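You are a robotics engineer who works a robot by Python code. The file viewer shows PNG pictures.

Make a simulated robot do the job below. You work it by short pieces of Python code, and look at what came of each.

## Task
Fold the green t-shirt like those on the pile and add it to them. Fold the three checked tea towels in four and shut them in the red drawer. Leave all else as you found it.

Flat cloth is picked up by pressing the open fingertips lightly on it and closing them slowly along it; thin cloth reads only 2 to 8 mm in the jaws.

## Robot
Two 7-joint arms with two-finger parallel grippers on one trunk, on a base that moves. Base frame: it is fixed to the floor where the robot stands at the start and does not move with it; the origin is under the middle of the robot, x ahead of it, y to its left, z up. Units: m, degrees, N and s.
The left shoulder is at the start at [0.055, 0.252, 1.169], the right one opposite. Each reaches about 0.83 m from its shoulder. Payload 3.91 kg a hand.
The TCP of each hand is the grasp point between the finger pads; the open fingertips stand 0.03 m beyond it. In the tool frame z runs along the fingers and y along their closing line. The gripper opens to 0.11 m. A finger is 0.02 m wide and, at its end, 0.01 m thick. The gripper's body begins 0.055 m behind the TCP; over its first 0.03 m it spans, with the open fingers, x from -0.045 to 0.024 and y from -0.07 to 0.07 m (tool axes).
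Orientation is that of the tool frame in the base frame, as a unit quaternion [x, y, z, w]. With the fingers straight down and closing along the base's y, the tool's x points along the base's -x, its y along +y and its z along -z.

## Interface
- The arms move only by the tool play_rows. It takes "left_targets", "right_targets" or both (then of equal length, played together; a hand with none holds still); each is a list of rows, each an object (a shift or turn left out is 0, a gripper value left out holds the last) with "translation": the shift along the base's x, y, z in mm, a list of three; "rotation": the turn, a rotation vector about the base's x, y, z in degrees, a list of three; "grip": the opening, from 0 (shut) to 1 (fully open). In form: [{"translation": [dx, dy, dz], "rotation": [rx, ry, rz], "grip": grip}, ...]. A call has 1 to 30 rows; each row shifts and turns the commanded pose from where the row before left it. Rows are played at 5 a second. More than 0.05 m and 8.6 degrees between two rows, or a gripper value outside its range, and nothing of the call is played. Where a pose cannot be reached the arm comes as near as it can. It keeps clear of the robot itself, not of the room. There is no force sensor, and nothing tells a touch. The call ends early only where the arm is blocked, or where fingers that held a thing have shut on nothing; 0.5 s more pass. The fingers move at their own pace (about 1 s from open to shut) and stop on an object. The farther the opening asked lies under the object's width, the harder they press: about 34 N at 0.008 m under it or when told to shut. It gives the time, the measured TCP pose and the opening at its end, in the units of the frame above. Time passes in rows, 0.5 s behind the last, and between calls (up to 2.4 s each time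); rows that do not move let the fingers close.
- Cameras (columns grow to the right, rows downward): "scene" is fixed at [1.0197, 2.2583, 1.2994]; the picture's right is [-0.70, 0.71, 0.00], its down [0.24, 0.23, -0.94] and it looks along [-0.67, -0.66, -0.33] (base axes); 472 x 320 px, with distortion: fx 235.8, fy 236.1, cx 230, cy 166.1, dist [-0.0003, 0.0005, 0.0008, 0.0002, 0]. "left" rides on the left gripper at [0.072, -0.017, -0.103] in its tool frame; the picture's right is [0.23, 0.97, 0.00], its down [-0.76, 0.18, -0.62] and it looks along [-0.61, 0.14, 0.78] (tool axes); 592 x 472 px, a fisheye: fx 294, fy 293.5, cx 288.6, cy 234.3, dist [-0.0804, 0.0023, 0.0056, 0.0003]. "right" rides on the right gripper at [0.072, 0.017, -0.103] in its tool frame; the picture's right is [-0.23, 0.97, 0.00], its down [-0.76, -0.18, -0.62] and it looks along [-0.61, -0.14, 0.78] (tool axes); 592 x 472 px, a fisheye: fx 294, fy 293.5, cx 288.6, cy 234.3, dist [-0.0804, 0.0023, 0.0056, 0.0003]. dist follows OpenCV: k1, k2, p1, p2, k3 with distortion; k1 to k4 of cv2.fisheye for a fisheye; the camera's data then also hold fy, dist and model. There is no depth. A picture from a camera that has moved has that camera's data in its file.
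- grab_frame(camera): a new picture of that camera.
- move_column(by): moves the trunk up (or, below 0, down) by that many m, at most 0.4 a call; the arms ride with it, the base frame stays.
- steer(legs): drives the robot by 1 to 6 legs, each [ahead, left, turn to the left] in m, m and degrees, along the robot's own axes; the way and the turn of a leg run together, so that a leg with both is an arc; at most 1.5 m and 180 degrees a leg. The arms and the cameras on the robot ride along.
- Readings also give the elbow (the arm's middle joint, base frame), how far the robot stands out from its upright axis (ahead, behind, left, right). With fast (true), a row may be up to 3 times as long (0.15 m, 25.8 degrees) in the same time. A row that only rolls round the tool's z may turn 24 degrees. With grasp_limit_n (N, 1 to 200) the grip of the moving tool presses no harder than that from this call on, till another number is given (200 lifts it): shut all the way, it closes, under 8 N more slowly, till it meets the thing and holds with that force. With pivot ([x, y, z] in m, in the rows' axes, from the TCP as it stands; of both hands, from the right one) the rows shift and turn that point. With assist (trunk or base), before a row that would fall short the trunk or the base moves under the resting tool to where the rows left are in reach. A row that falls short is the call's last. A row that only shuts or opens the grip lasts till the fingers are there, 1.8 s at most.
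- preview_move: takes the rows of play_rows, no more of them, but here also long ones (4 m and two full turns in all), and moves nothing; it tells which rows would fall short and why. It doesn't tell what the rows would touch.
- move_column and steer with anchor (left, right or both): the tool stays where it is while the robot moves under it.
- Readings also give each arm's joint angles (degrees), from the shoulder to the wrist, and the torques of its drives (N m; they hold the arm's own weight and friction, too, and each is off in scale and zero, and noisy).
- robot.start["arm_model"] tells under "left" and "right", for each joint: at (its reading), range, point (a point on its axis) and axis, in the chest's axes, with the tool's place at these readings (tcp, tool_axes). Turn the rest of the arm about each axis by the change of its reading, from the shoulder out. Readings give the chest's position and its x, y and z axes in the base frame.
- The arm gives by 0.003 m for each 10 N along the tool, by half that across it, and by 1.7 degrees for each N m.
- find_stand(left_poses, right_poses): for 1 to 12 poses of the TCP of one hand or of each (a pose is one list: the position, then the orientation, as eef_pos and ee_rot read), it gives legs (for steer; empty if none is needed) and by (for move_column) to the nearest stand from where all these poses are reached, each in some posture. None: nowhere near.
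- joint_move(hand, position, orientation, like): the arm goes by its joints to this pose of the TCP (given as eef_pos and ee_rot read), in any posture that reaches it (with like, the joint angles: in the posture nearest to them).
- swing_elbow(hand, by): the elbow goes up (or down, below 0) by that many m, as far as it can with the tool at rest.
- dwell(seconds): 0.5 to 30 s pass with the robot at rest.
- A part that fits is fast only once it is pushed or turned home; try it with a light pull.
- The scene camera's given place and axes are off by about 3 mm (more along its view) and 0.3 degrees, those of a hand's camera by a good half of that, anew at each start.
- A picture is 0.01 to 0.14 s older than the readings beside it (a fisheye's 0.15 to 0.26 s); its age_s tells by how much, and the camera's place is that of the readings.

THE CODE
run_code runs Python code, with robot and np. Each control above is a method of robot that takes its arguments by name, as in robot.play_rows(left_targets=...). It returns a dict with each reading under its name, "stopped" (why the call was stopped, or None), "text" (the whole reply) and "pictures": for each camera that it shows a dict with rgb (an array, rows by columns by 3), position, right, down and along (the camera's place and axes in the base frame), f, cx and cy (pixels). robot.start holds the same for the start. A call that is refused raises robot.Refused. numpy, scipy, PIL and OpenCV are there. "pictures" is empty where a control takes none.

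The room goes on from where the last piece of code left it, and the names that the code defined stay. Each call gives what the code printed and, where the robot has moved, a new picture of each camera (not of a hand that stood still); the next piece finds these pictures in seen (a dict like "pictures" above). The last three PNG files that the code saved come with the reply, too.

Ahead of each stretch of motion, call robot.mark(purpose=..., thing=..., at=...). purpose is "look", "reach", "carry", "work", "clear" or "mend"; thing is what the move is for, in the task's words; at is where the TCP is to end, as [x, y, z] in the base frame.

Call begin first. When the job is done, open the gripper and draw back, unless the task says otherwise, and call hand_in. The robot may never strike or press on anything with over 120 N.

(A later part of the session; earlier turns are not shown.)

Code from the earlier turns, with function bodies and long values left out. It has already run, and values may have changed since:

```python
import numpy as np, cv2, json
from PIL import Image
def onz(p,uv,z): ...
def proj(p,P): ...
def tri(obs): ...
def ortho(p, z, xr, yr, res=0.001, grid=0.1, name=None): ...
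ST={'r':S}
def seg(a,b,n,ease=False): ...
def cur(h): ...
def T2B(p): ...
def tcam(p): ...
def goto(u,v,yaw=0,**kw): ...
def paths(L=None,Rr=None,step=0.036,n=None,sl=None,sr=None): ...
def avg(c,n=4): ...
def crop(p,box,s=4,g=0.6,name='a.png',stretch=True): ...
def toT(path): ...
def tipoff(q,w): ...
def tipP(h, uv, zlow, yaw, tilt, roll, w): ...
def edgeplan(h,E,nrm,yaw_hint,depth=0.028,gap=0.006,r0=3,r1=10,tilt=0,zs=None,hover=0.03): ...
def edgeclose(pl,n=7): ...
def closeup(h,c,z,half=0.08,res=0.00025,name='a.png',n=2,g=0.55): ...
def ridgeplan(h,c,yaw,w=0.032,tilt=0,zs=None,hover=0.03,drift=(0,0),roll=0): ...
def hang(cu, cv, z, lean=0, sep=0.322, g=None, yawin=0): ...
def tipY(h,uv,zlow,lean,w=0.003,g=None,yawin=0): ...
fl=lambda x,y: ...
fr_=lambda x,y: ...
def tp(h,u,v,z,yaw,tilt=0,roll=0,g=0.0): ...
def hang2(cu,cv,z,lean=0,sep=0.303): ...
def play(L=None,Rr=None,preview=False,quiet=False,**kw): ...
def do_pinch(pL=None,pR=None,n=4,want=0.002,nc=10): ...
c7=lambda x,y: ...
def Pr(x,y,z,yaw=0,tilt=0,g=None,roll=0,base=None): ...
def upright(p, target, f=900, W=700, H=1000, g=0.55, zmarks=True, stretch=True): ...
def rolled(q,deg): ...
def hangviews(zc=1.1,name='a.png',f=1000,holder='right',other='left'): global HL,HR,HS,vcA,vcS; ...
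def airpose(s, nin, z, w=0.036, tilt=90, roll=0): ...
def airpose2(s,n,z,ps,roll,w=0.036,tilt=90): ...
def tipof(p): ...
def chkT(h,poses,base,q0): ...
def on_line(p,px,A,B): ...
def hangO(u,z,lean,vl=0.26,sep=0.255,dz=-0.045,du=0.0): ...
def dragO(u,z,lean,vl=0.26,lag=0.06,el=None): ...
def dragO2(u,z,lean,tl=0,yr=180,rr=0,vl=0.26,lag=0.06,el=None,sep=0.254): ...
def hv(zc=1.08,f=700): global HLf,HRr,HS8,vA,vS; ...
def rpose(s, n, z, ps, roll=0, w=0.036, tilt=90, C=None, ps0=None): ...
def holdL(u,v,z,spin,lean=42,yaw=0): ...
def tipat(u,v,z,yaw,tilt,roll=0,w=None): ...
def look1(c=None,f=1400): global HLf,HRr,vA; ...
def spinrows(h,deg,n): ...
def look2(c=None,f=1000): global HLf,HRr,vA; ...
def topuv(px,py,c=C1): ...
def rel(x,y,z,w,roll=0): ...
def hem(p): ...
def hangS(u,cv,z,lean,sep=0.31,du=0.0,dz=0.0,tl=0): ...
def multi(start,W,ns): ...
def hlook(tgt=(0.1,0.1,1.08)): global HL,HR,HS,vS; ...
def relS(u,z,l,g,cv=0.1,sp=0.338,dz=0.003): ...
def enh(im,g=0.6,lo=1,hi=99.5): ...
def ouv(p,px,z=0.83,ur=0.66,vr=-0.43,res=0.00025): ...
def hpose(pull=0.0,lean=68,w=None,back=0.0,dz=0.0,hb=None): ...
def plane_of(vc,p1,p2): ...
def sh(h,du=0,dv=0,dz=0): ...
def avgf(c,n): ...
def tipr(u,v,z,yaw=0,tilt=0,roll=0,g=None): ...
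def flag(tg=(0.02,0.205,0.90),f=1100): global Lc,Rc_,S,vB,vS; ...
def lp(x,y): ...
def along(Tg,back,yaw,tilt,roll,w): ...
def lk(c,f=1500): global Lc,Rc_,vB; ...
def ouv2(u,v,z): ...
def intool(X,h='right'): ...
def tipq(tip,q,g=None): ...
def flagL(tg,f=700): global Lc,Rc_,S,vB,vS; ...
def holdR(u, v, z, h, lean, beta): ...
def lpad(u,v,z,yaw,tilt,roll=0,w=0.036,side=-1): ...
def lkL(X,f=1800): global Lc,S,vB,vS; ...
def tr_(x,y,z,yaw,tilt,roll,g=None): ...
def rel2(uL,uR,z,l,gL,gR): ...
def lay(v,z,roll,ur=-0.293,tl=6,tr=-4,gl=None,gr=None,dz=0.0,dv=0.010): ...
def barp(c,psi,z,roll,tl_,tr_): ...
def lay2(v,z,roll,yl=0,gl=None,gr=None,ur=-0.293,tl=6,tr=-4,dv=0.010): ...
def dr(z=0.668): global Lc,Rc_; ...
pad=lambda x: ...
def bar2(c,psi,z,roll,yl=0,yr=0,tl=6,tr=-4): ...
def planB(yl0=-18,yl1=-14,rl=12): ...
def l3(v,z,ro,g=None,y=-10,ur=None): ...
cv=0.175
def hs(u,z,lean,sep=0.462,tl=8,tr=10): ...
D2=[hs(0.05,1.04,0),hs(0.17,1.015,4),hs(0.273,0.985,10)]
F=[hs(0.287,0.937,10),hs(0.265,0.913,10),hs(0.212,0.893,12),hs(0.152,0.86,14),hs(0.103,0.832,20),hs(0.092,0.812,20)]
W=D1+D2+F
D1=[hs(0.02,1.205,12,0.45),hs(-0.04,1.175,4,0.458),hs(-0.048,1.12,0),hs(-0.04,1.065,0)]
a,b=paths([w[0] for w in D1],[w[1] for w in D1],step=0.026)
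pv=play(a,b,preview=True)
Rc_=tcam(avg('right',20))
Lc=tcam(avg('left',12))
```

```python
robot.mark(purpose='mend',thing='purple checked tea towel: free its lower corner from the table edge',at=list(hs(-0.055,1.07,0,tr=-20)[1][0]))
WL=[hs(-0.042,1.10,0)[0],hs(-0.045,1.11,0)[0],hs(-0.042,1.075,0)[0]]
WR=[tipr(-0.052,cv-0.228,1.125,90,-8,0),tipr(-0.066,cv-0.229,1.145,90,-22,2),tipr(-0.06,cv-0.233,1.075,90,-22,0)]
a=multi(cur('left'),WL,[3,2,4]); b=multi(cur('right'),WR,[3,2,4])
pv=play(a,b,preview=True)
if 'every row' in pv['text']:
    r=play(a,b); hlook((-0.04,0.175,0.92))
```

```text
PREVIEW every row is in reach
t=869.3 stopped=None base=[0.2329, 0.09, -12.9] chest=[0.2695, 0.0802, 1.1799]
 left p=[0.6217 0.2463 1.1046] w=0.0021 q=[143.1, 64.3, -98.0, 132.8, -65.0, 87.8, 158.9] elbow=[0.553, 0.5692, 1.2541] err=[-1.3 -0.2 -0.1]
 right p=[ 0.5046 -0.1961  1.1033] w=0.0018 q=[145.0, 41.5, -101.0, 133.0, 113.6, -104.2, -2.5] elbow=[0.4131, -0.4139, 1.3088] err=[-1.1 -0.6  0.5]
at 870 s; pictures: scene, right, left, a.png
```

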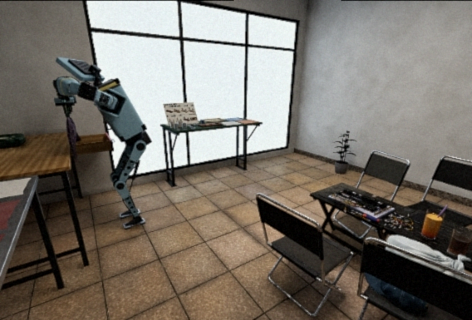

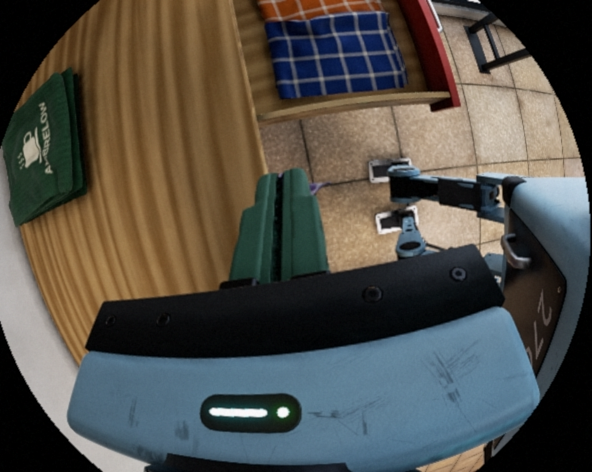

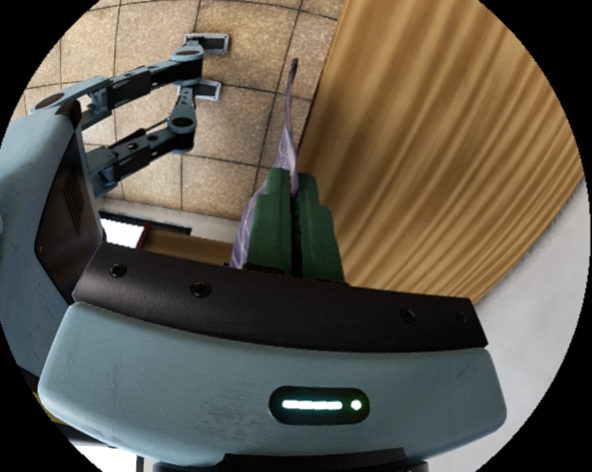

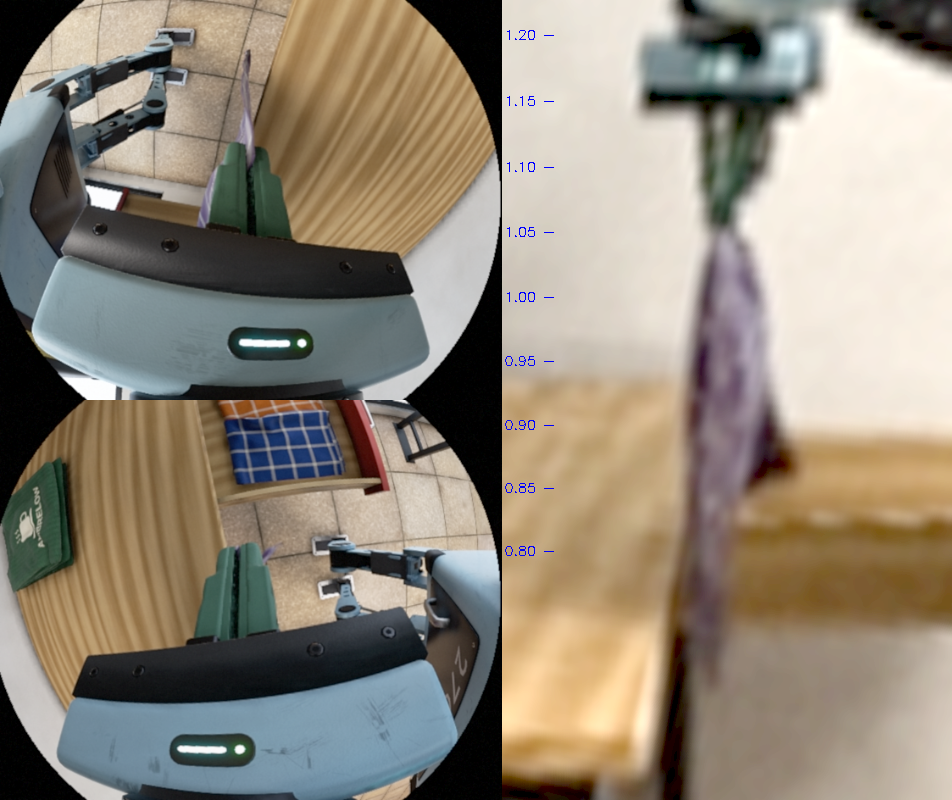

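```python
hlook((-0.04,0.175,0.92))
HS=tcam(avg('scene',40)); s_,vS=upright(HS,(-0.04,0.175,0.90),f=4200,W=500,H=900,g=0.7)
HR=tcam(avg('right',10)); HL=tcam(avg('left',10))
Image.fromarray(np.hstack([s_,crop(HR,(270,140,360,320),s=5,g=0.6,name=None),crop(HL,(220,40,310,220),s=5,g=0.6,name=None)])).save('a.png')
print(tri([(HR,(327,183)),(vS,(350,430))]))
```

```text
(array([-0.0896, -0.0309,  0.8763]), [0.005702323578919591, 0.005702323578919609])
at 872 s; pictures: a.png
```

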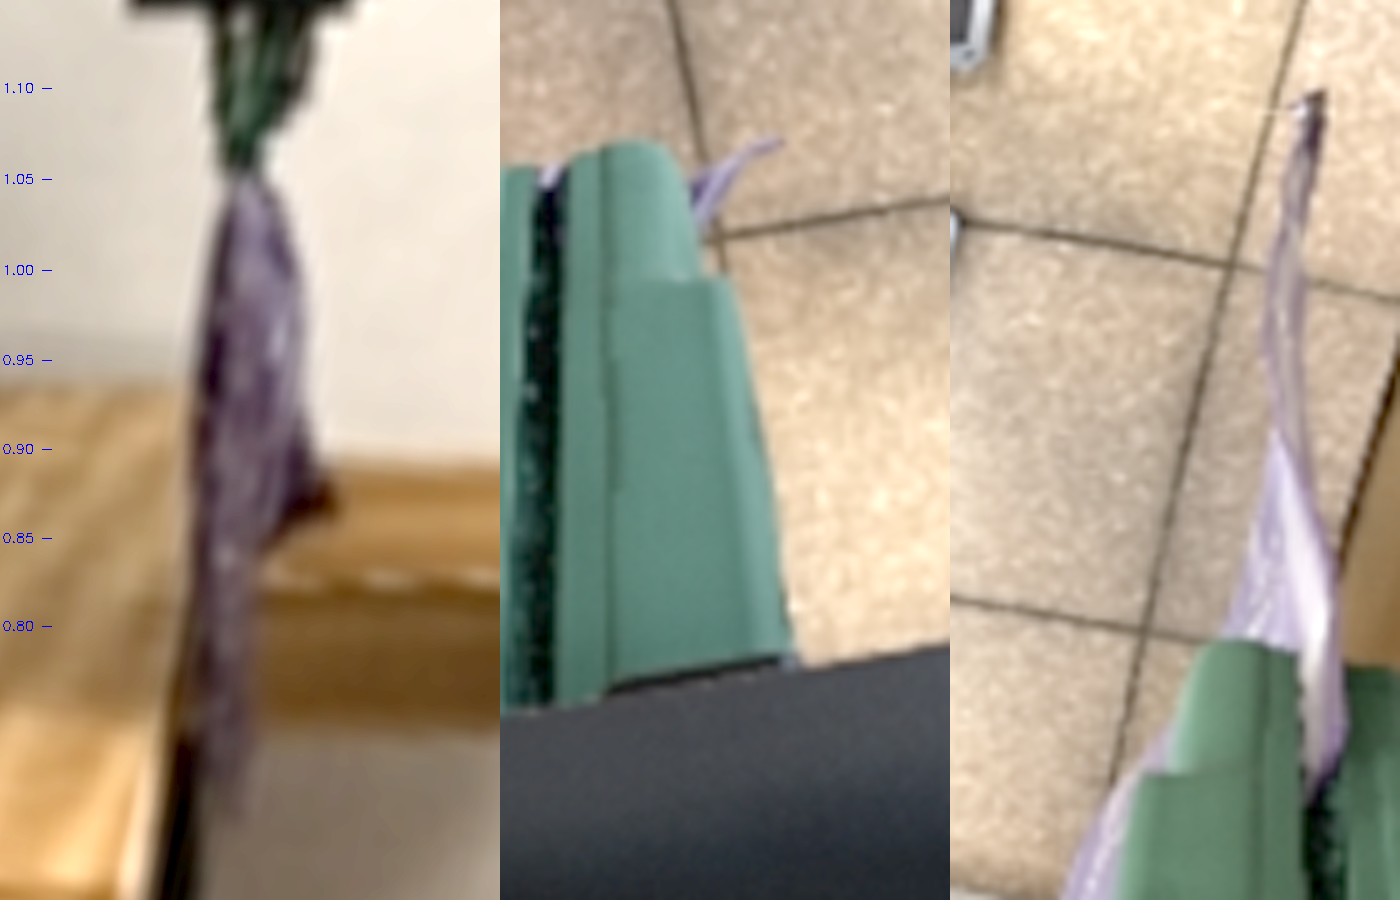

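```python
print(tri([(HR,(270+(785-500)/5,140+143/5)),(vS,(336,502))]))
print(tri([(HL,(220+(1322-950)/5,40+90/5)),(vS,(240,825))]))
print(proj(vS,[tipof(cur('left')),tipof(cur('right'))]))
```

```text
(array([-0.0878, -0.0444,  0.8298]), [0.0007631873450989232, 0.0007631873450989314])
(array([-0.0428,  0.4111,  0.7496]), [0.002333026355564692, 0.0023330263555646873])
[[243.0185 179.9458]
 [292.4623  95.8903]]
at 872 s; pictures: none, as the robot has not moved
```

```python
robot.mark(purpose='work',thing='purple checked tea towel: lay it flat on the table',at=list(T2B(np.array([0.40,0.405,0.85]))))
r=play(seg(cur('left'),tipr(-0.035,cv+0.23,1.065,-90,8,0),3),seg(cur('right'),tipr(-0.04,cv-0.228,1.005,90,-15,0),3),quiet=True)
r=goto(-0.272,0.175,0)
print(tipof(cur('left')),tipof(cur('right')))
WL=[tipr(u,cv+0.23,z,-90,8,l) for u,z,l in [(0.19,1.025,4),(0.285,0.97,10),(0.345,0.90,16),(0.388,0.845,22),(0.402,0.822,24)]]
WR=[tipr(u,cv-0.228,z,90,-12,-l) for u,z,l in [(0.17,0.968,0),(0.243,0.925,0),(0.288,0.875,0),(0.318,0.838,0),(0.33,0.82,0)]]
ns=[4,3,3,3,2]
a=multi(cur('left'),WL,ns); b=multi(cur('right'),WR,ns)
print([round(float(np.linalg.norm(tipof(x)-tipof(y))),3) for x,y in zip(a,b)])
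pv=play(a,b,preview=True)
if 'every row' in pv['text']:
    r=play(a,b)
    Lc=tcam(avg('left',8)); Rc_=tcam(avg('right',8))
    Image.fromarray(np.hstack([enh(ortho(p,0.803,(0.0,0.48),(-0.14,0.50),0.0008,0.05),0.7) for p in (Lc,Rc_)])).save('a.png')
```

```text
t=875.5 stopped=None base=[0.3532, 0.0654, -12.4] chest=[0.3854, 0.058, 1.1795]
 left p=[0.7429 0.2237 1.0951] w=0.0021 q=[141.6, 63.8, -98.7, 132.2, -66.8, 86.7, 158.5] elbow=[0.6699, 0.546, 1.25] err=[0. 0. 0.]
 right p=[ 0.643  -0.2194  1.0346] w=0.0018 q=[136.5, 44.8, -105.5, 133.6, 101.6, -95.0, -4.5] elbow=[0.5377, -0.4521, 1.2659] err=[0. 0. 0.]
baseT [-0.2658  0.1746  0.2   ]
[0.0802 0.41   1.0654] [ 0.0792 -0.048   1.0057]
[0.462, 0.462, 0.462, 0.462, 0.462, 0.462, 0.462, 0.462, 0.462, 0.462, 0.462, 0.463, 0.463, 0.463, 0.464]
PREVIEW every row is in reach
t=879.1 stopped=None base=[0.3534, 0.0653, -12.4] chest=[0.3852, 0.0578, 1.1814]
 left p=[1.045  0.1514 0.8489] w=0.0021 q=[106.3, 34.3, -106.8, 72.5, -100.3, 45.4, 133.1] elbow=[0.7739, 0.3989, 1.131] err=[ 0.7  0.1 -0.2]
 right p=[ 0.8868 -0.2802  0.8498] w=0.0018 q=[109.4, 23.7, -110.0, 67.7, 86.4, -77.4, -43.5] elbow=[0.6339, -0.365, 1.1442] err=[0.4 0.4 0.5]
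at 879 s; pictures: scene, right, left, a.png
```

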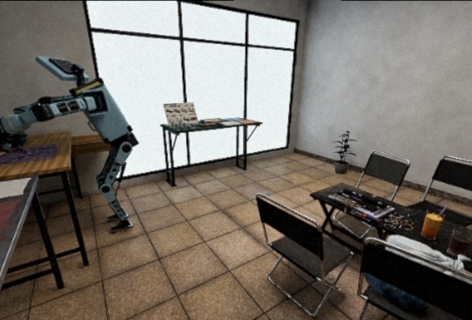

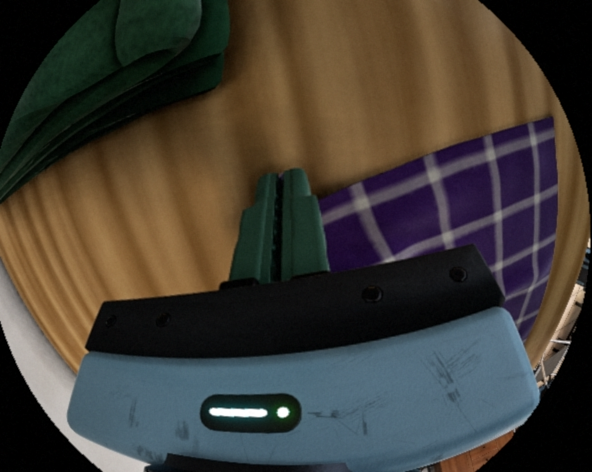

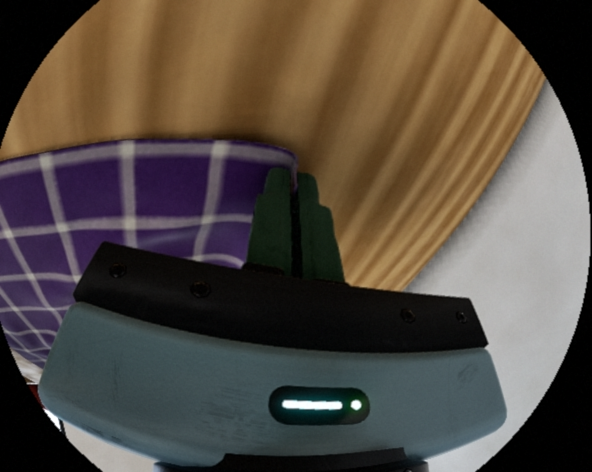

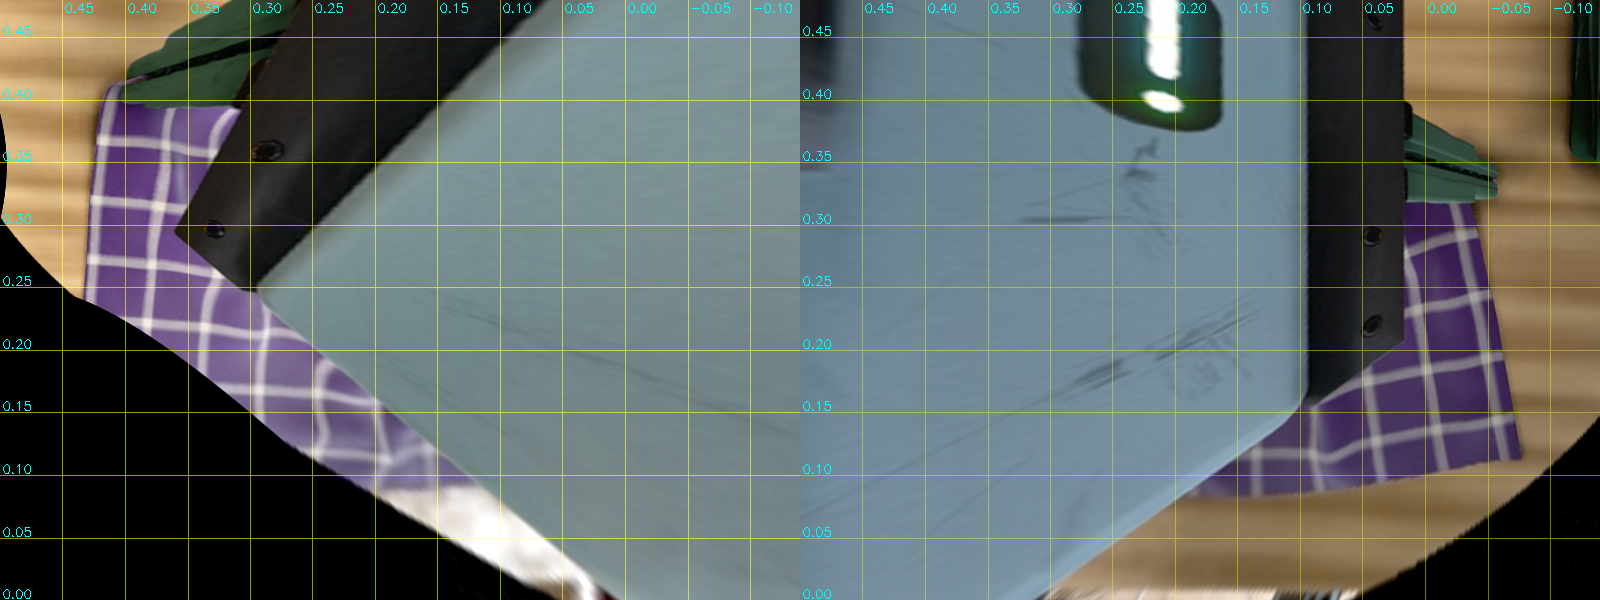

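```python
robot.mark(purpose='mend',thing='purple checked tea towel: unroll its wound corner',at=list(tipr(0.36,-0.01,0.89,80,12,0)[0]))
rows=multi(cur('right'),[tipr(0.334,-0.053,0.821,90,-12,0,0.026),tipr(0.336,-0.066,0.835,90,-8,0,0.04),tipr(0.345,-0.045,0.875,88,4,0,0.06),tipr(0.355,0.0,0.90,85,12,0,0.075)],[3,1,2,2])
pv=play(None,rows,preview=True)
if 'every row' in pv['text']:
    r=play(None,rows)
    Rc_=tcam(avg('right',12))
    Image.fromarray(enh(ortho(Rc_,0.803,(0.04,0.50),(-0.12,0.30),0.0005,0.05),0.7)).save('a.png')
```

```text
PREVIEW every row is in reach
t=881.2 stopped=None base=[0.3535, 0.0653, -12.4] chest=[0.3864, 0.0578, 1.1787]
 left p=[1.0451 0.1516 0.8487] w=0.0021 q=[108.0, 34.3, -108.6, 73.1, -99.4, 44.8, 133.7] elbow=[0.775, 0.399, 1.134] err=[ 0.8  0.3 -0.4]
 right p=[ 0.9202 -0.2461  0.9294] w=0.0747 q=[111.9, 28.5, -98.0, 66.5, 101.4, -73.6, -48.7] elbow=[0.621, -0.388, 1.1591] err=[1.1 0.3 0.1]
at 881 s; pictures: scene, right, a.png
```

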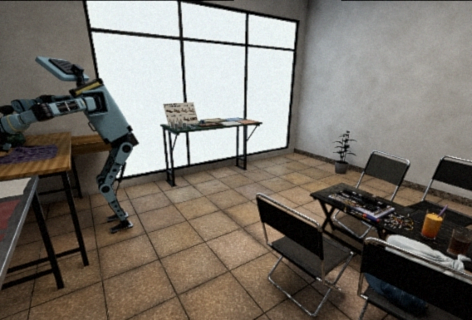

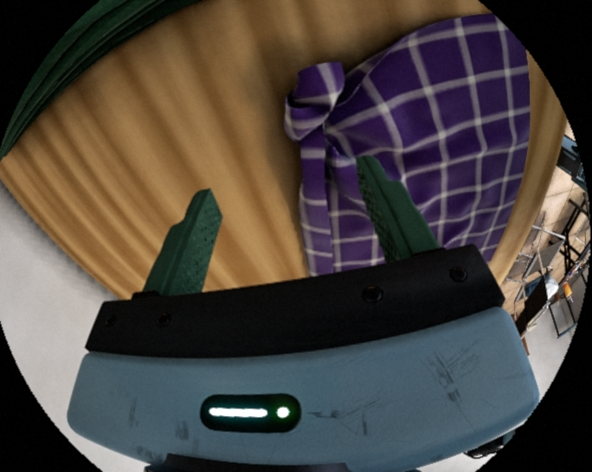

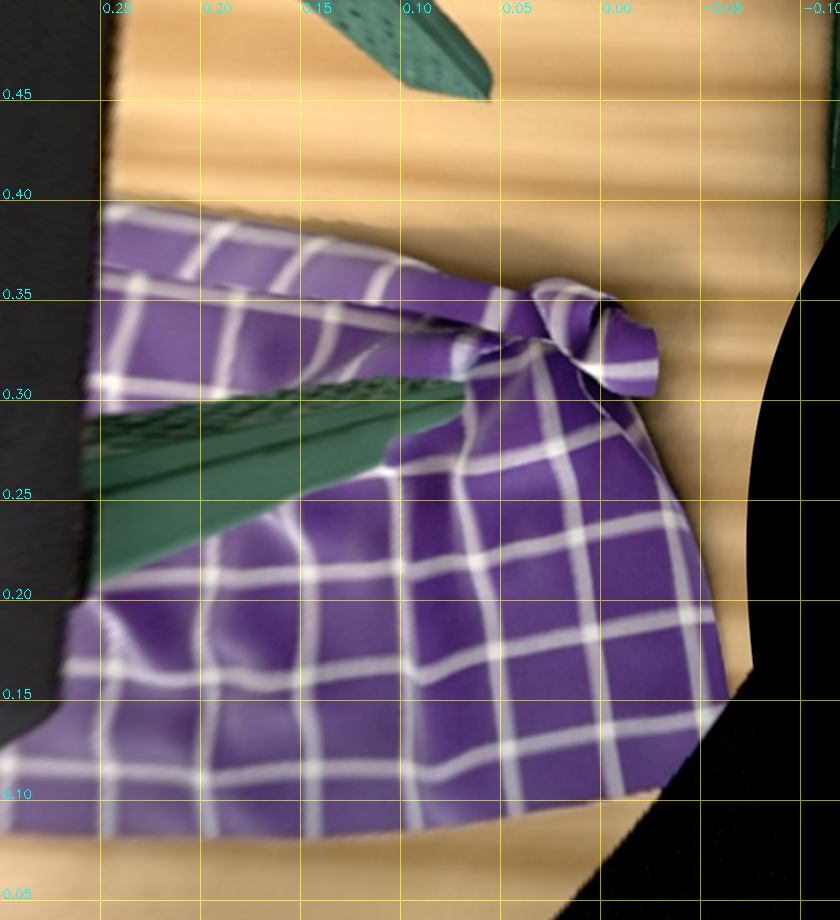

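```python
Rc_=tcam(avg('right',30)); K1=dict(Rc_)
r_,vR=upright(Rc_,[0.325,0.015,0.815],f=2200,W=1200,H=1000,g=0.6,zmarks=False); vK1=vR
Image.fromarray(r_).save('a.png'); print(Rc_['position'])
```

```text
[ 0.3305 -0.0959  1.0158]
at 881 s; pictures: a.png
```

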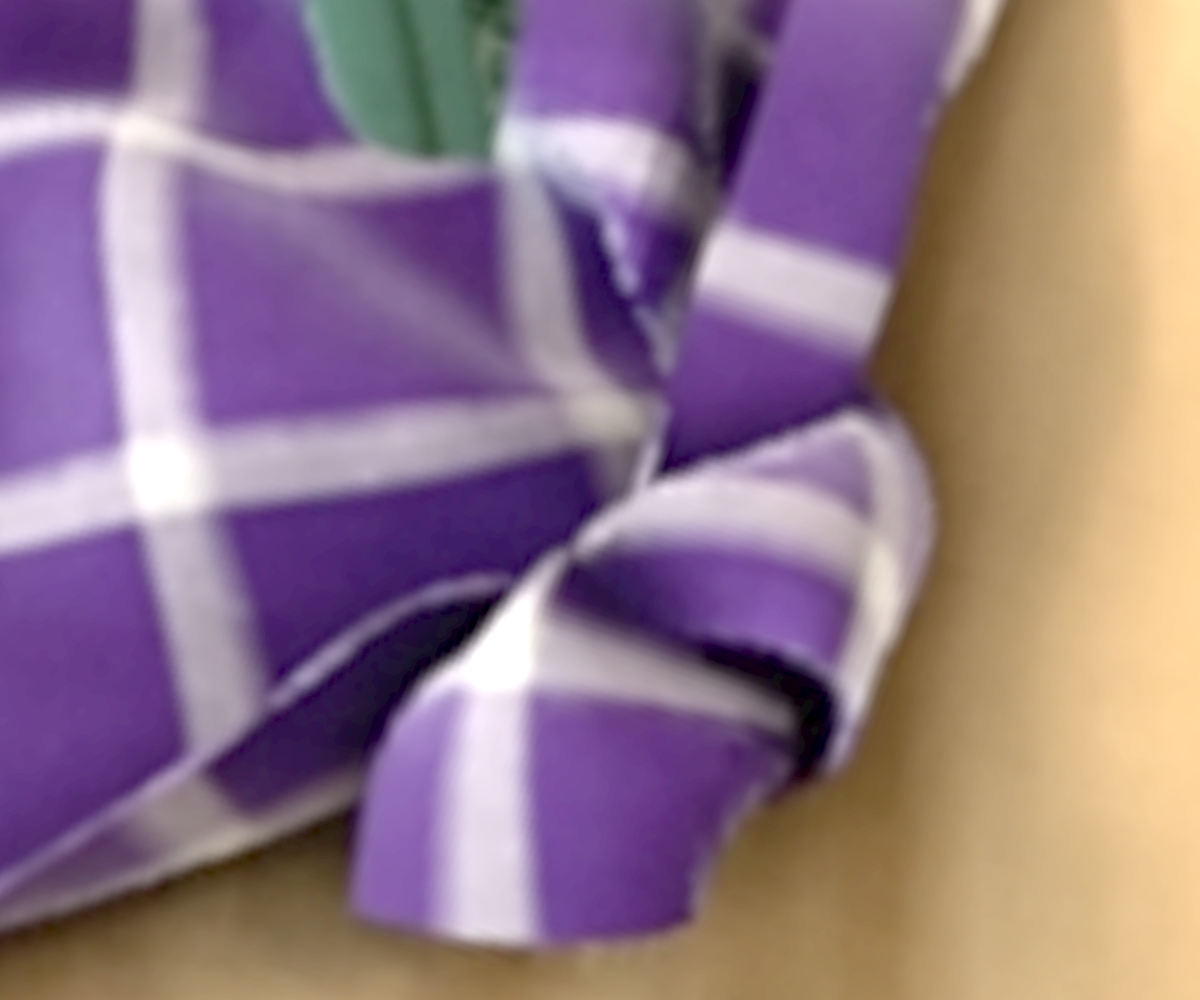

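```python
robot.mark(purpose='mend',thing='purple checked tea towel: take the rolled corner by its tip',at=list(tipr(0.318,-0.025,0.81,105,0,0)[0]))
rows=multi(cur('right'),[tipr(0.32,-0.03,0.862,105,0,0,0.055)],[4])
r=play(None,rows)
Rc_=tcam(avg('right',20))
l_,vK1=upright(K1,[0.325,0.0,0.82],f=1800,W=800,H=800,g=0.6,zmarks=False); r_,vR=upright(Rc_,[0.325,0.0,0.82],f=1600,W=800,H=800,g=0.6,zmarks=False)
Image.fromarray(np.hstack([l_,r_])).save('a.png'); print(Rc_['position'])
```

```text
t=883.0 stopped=None base=[0.3535, 0.0653, -12.4] chest=[0.3863, 0.0577, 1.179]
 left p=[1.0451 0.1516 0.8489] w=0.0021 q=[107.9, 34.3, -108.6, 73.0, -99.4, 44.8, 133.6] elbow=[0.775, 0.399, 1.135] err=[ 0.8  0.3 -0.2]
 right p=[ 0.88   -0.2616  0.8917] w=0.0546 q=[112.6, 30.6, -105.0, 76.2, 93.1, -74.7, -59.2] elbow=[0.6139, -0.3981, 1.1601] err=[-0.2  0.5 -0.3]
[ 0.3214 -0.104   0.9952]
at 883 s; pictures: scene, right, a.png
```

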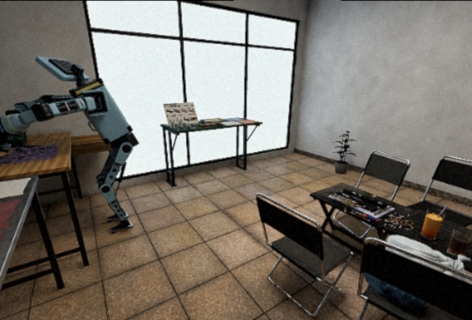

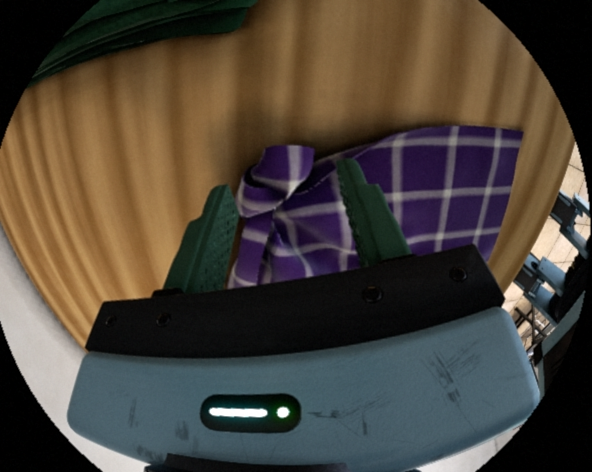

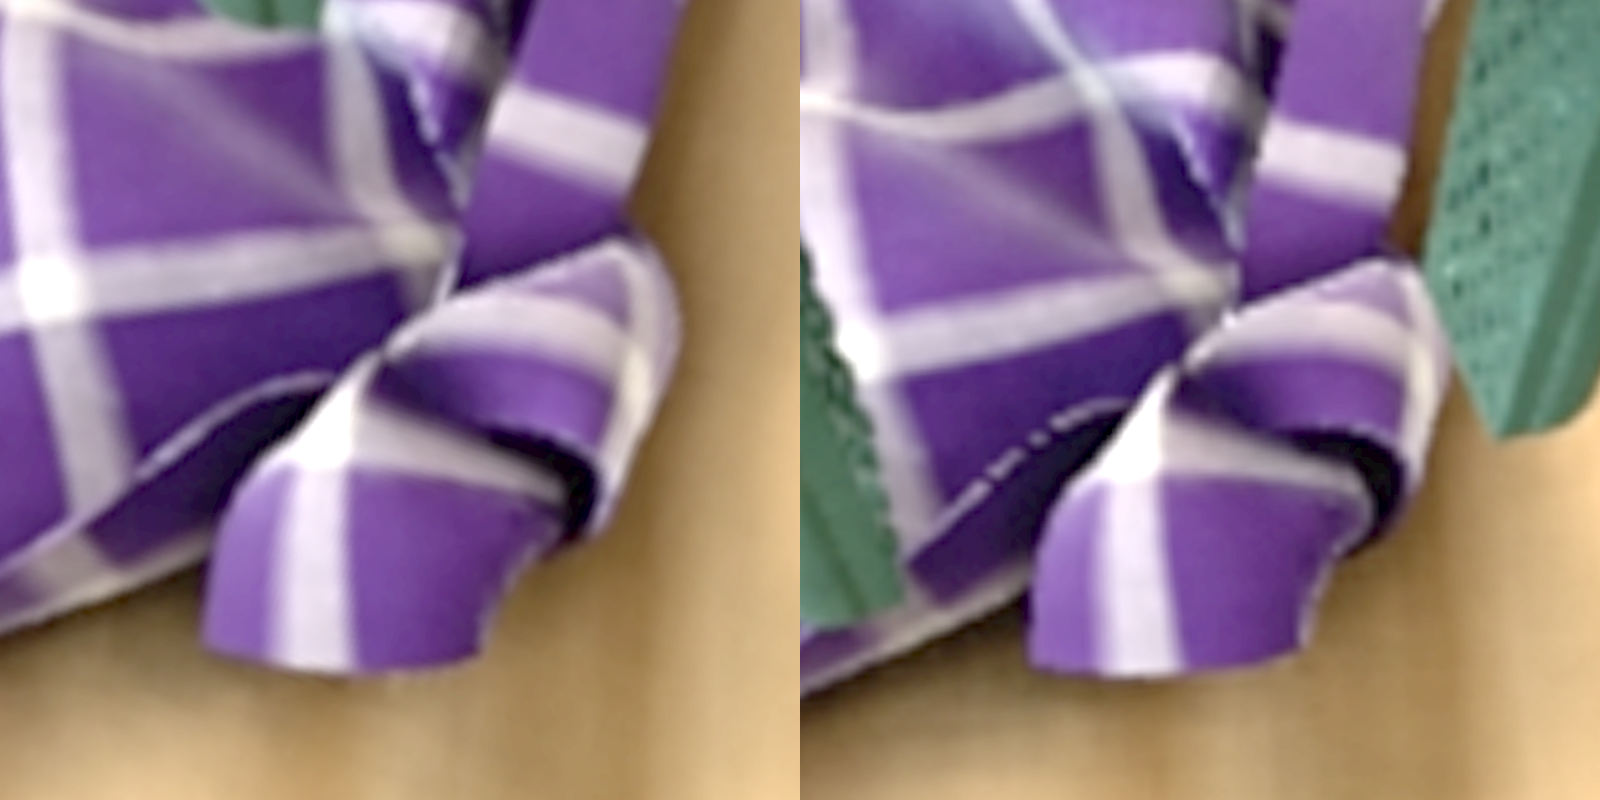

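```python
for k,p1,p2 in [('corner',(203,648),(1030,664)),('hemstripe@edge',(318,672),(1147,678)),('bend',(476,652),(1300,648)),('cross',(325,440),(1135,452)),('wraptop',(632,360),(1420,372)),('table ref',(52,288),(858,348)),('band',(490,115),(1262,148))]:
    X,e=tri([(vK1,p1),(vR,(p2[0]-800,p2[1]))]); print(k,X.round(4),np.round(e,4))
print(onz(vR,[(230,664),(500,648),(335,452),(620,372)],0.818).round(4))
```

```text
corner [ 0.301  -0.0235  0.7915] [0.0003 0.0003]
hemstripe@edge [ 0.3166 -0.0271  0.7947] [0.0006 0.0006]
bend [ 0.3366 -0.0244  0.7975] [0.0009 0.0009]
cross [ 0.316  -0.0013  0.8097] [0.0004 0.0004]
wraptop [0.3566 0.0181 0.7973] [0.0013 0.0013]
table ref [0.272  0.0329 0.784 ] [0.0005 0.0005]
band [0.3351 0.046  0.8142] [0.0006 0.0006]
[[ 0.3039 -0.0341  0.818 ]
 [ 0.3357 -0.0332  0.818 ]
 [ 0.3166 -0.0062  0.818 ]
 [ 0.3538  0.0044  0.818 ]]
at 883 s; pictures: none, as the robot has not moved
```

```python
G=tipr(0.3195,-0.0265,0.8035,103,0,0,0.046)
r=play(None,multi(cur('right'),[tipr(0.3195,-0.028,0.825,103,0,0,0.046),G],[2,2]),quiet=True)
Rc_=tcam(avg('right',8)); im0=crop(Rc_,(180,100,420,300),s=3,g=0.55,name=None)
Gc=tipr(0.3195,-0.0265,0.8035,103,0,0,0.0)
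r=play(None,seg(cur('right'),Gc,7)+[Gc])
Rc_=tcam(avg('right',8)); Image.fromarray(np.hstack([im0,crop(Rc_,(180,100,420,300),s=3,g=0.55,name=None)])).save('a.png')
```

```text
t=887.1 stopped=None base=[0.3535, 0.0653, -12.4] chest=[0.3859, 0.0581, 1.1789]
 left p=[1.0447 0.1518 0.8489] w=0.0021 q=[107.9, 34.3, -108.6, 73.0, -99.4, 44.8, 133.6] elbow=[0.7751, 0.399, 1.134] err=[ 0.4  0.5 -0.2]
 right p=[ 0.8821 -0.2569  0.8366] w=0.0030 q=[107.5, 27.8, -106.8, 71.3, 91.5, -69.8, -58.5] elbow=[0.6209, -0.3839, 1.1309] err=[1.6 1.7 3.1]
at 887 s; pictures: scene, right, a.png
```

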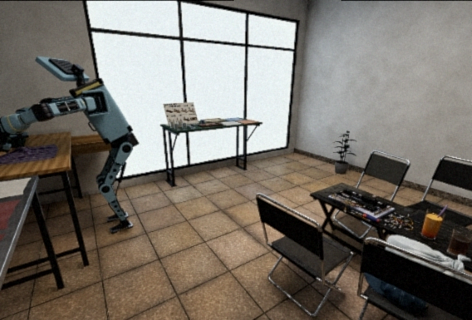

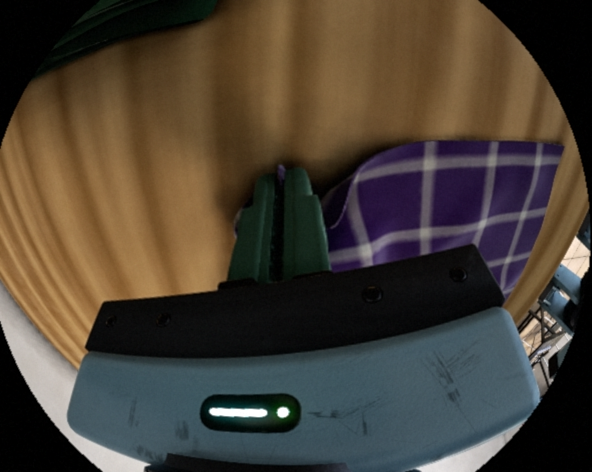

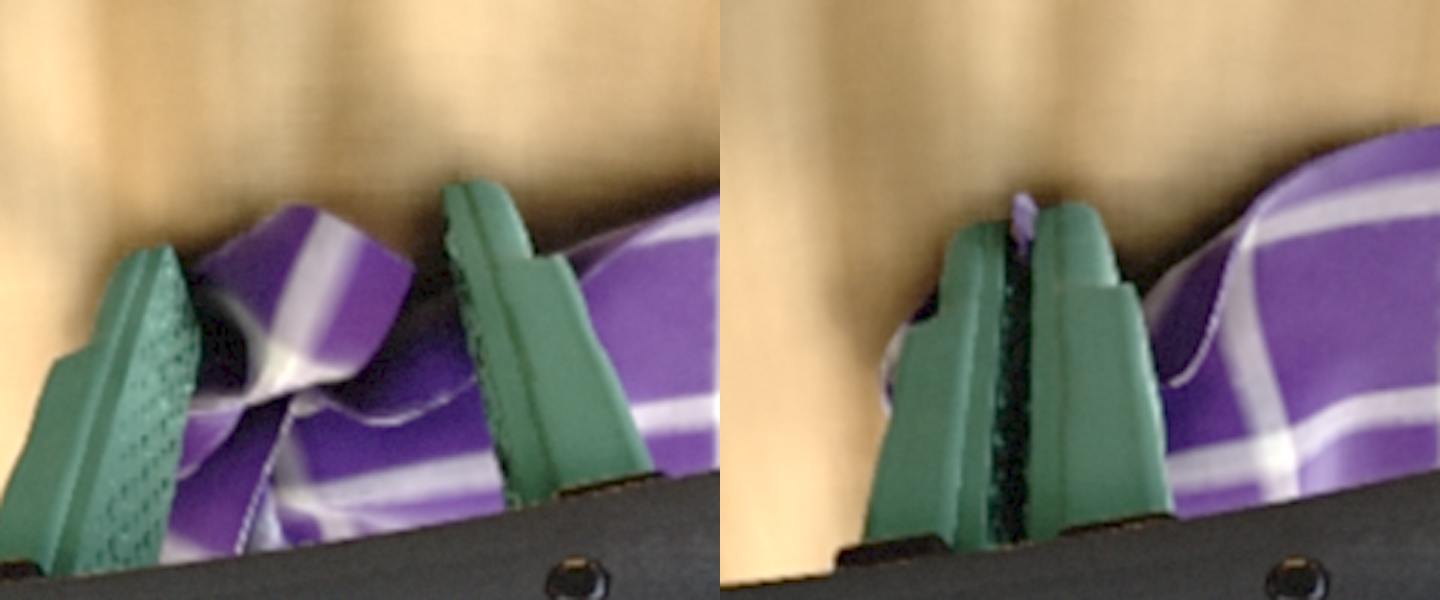

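```python
robot.mark(purpose='mend',thing='purple checked tea towel: turn the rolled corner back',at=list(tipr(0.325,-0.01,0.92,-85,0,0)[0]))
rows=multi(cur('right'),[tipr(0.32,-0.022,0.83,103,0,0),tipr(0.322,-0.008,0.885,90,0,0),tipr(0.325,-0.008,0.915,10,0,0)],[2,3,10])
rows2=seg(rows[-1],tipr(0.33,-0.012,0.925,-85,0,0),5)
pv=play(None,rows+rows2,preview=True)
if 'every row' in pv['text']:
    r=play(None,rows)
    Rc_=tcam(avg('right',8)); Lc=tcam(avg('left',4)); S=tcam(avg('scene',20))
    s_,vS=upright(S,[0.3,0.0,0.86],f=6000,W=700,H=600,g=0.6)
    Image.fromarray(np.hstack([crop(Rc_,(130,20,430,320),s=2,g=0.55,name=None),s_])).save('a.png')
```

```text
PREVIEW every row is in reach
t=890.6 stopped=None base=[0.3535, 0.0653, -12.4] chest=[0.3857, 0.0578, 1.1802]
 left p=[1.0449 0.1517 0.8484] w=0.0021 q=[107.6, 34.2, -108.6, 72.8, -99.3, 44.6, 133.5] elbow=[0.7749, 0.3979, 1.135] err=[ 0.6  0.4 -0.7]
 right p=[ 0.8901 -0.2415  0.9453] w=0.0030 q=[118.7, 27.7, -106.4, 75.1, 98.8, -78.1, 36.2] elbow=[0.6231, -0.384, 1.1941] err=[0.2 0.2 0.3]
at 891 s; pictures: scene, right, a.png
```

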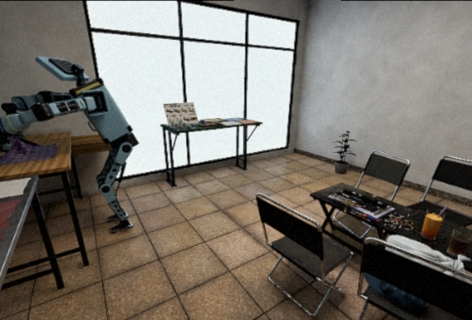

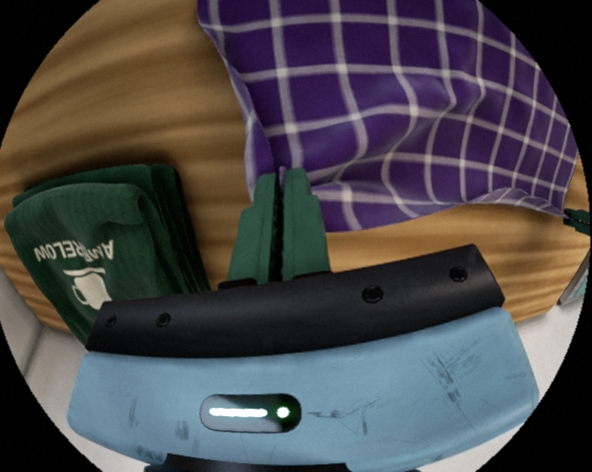

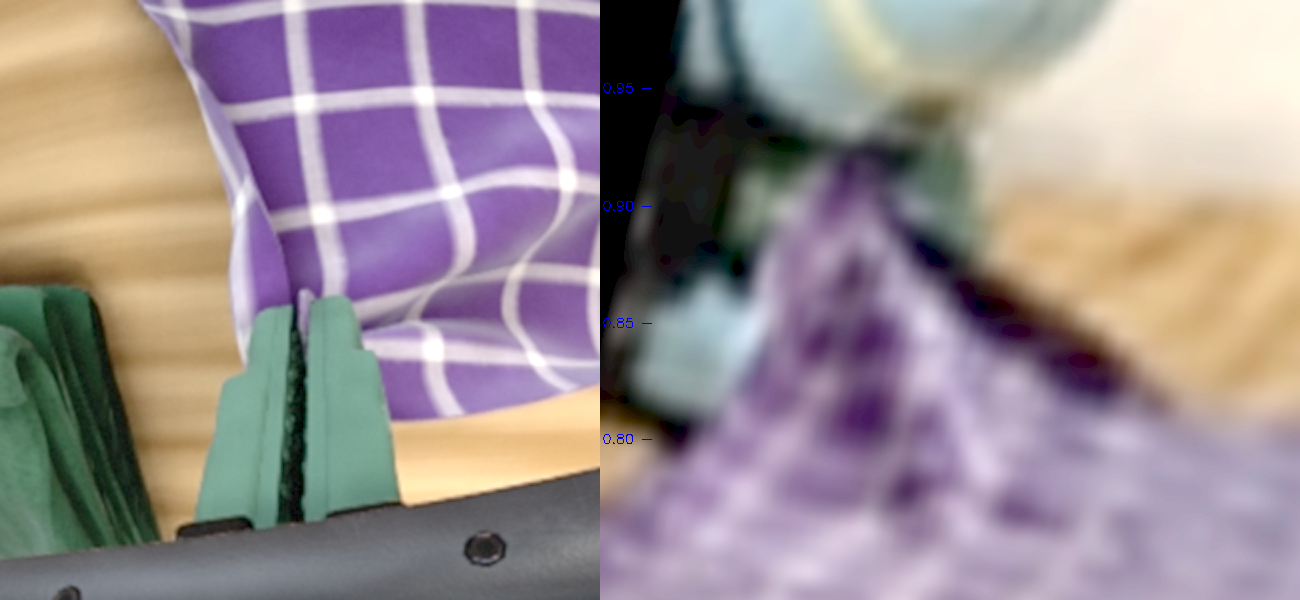

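```python
r=play(None,rows2)
Rc_=tcam(avg('right',8)); Lc=tcam(avg('left',4)); S=tcam(avg('scene',20))
s_,vS=upright(S,[0.3,0.0,0.86],f=6000,W=700,H=600,g=0.6)
Image.fromarray(np.hstack([crop(Rc_,(130,20,430,320),s=2,g=0.55,name=None),s_])).save('a.png')
```

```text
Traceback (most recent call last):
  File "code346", line 1, in <module>
    r=play(None,rows2)
  File "code85", line 5, in play
    r=_play(L,Rr,preview,quiet,**kw)
  File "code5", line 30, in play
    r=robot.play_rows(**a); upd(r)
Refused: row 1 steps farther than a row can; nothing moved
at 891 s; pictures: scene
```

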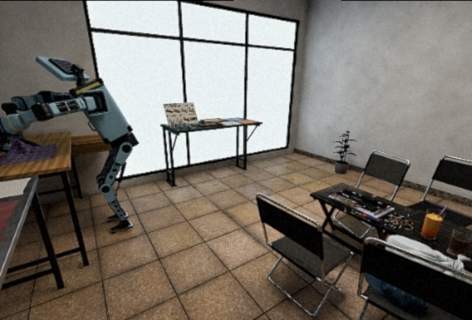

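```python
rows2=spinrows('right',95,6)
r=play(None,rows2)
Rc_=tcam(avg('right',8)); Lc=tcam(avg('left',4)); S=tcam(avg('scene',20))
s_,vS=upright(S,[0.3,0.0,0.86],f=6000,W=700,H=600,g=0.6)
Image.fromarray(np.hstack([crop(Rc_,(130,20,430,320),s=2,g=0.55,name=None),s_])).save('a.png')
```

```text
t=892.6 stopped=None base=[0.3535, 0.0653, -12.4] chest=[0.3861, 0.0578, 1.1787]
 left p=[1.0443 0.1502 0.849 ] w=0.0021 q=[108.0, 34.3, -108.5, 73.2, -99.4, 44.8, 133.7] elbow=[0.7749, 0.3988, 1.134] err=[ 0.  -1.1 -0.1]
 right p=[ 0.89   -0.2403  0.9444] w=0.0030 q=[121.5, 27.1, -110.5, 75.8, 101.4, -75.5, 131.5] elbow=[0.624, -0.3821, 1.2038] err=[ 0.1  1.4 -0.6]
at 893 s; pictures: scene, right, a.png
```

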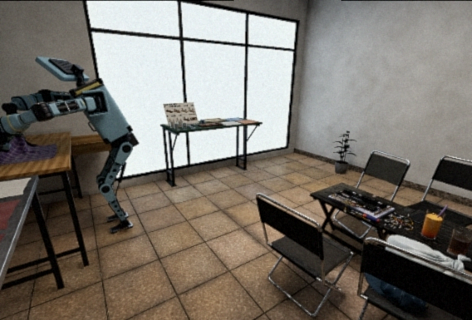

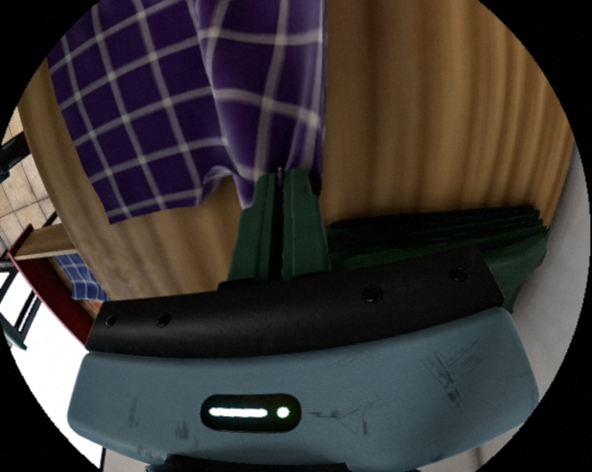

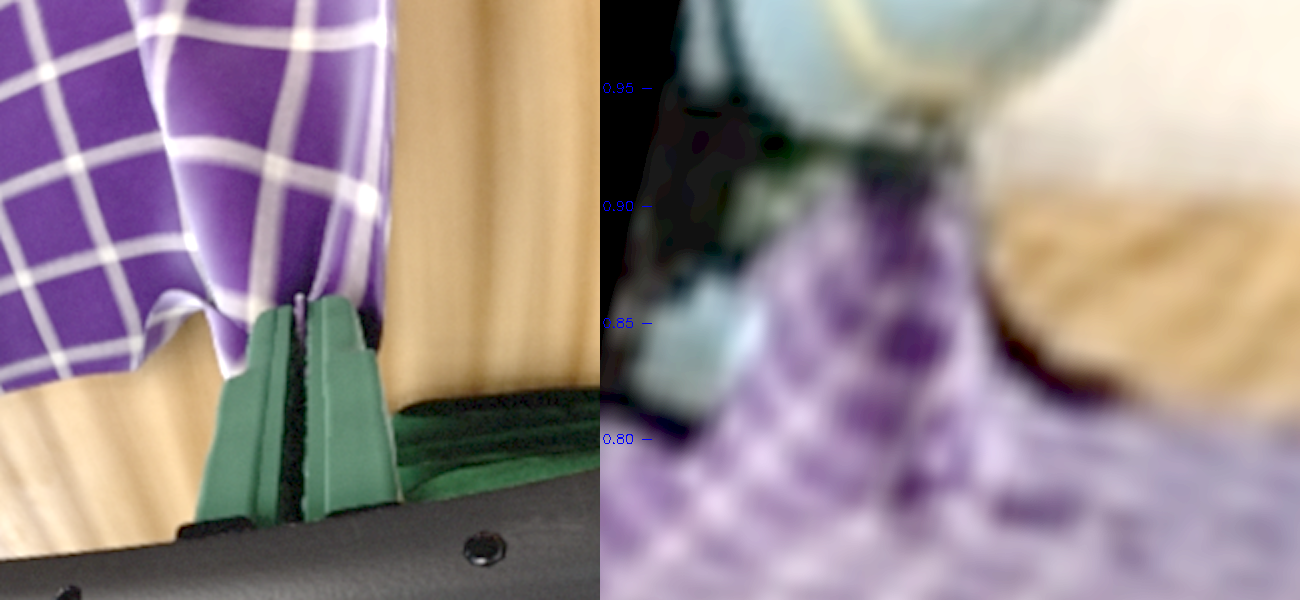

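```python
Rc_=tcam(avg('right',30))
Image.fromarray(crop(Rc_,(190,60,370,260),s=6,g=0.55,name=None)).save('a.png')
Image.fromarray(enh(ortho(Rc_,0.803,(0.04,0.50),(-0.14,0.30),0.0006,0.05),0.7)).save('b.png'); print(Rc_['position'])
r=ST['r']; print(r['left_joint torques'],r['right_joint torques'])
```

```text
[0.3351 0.0672 1.0485]
[19.56, 1.8, 7.15, -0.61, -0.68, 0.08, -0.13] [21.91, 1.94, 7.6, -1.3, -0.2, -0.5, 0.03]
at 893 s; pictures: a.png, b.png
```

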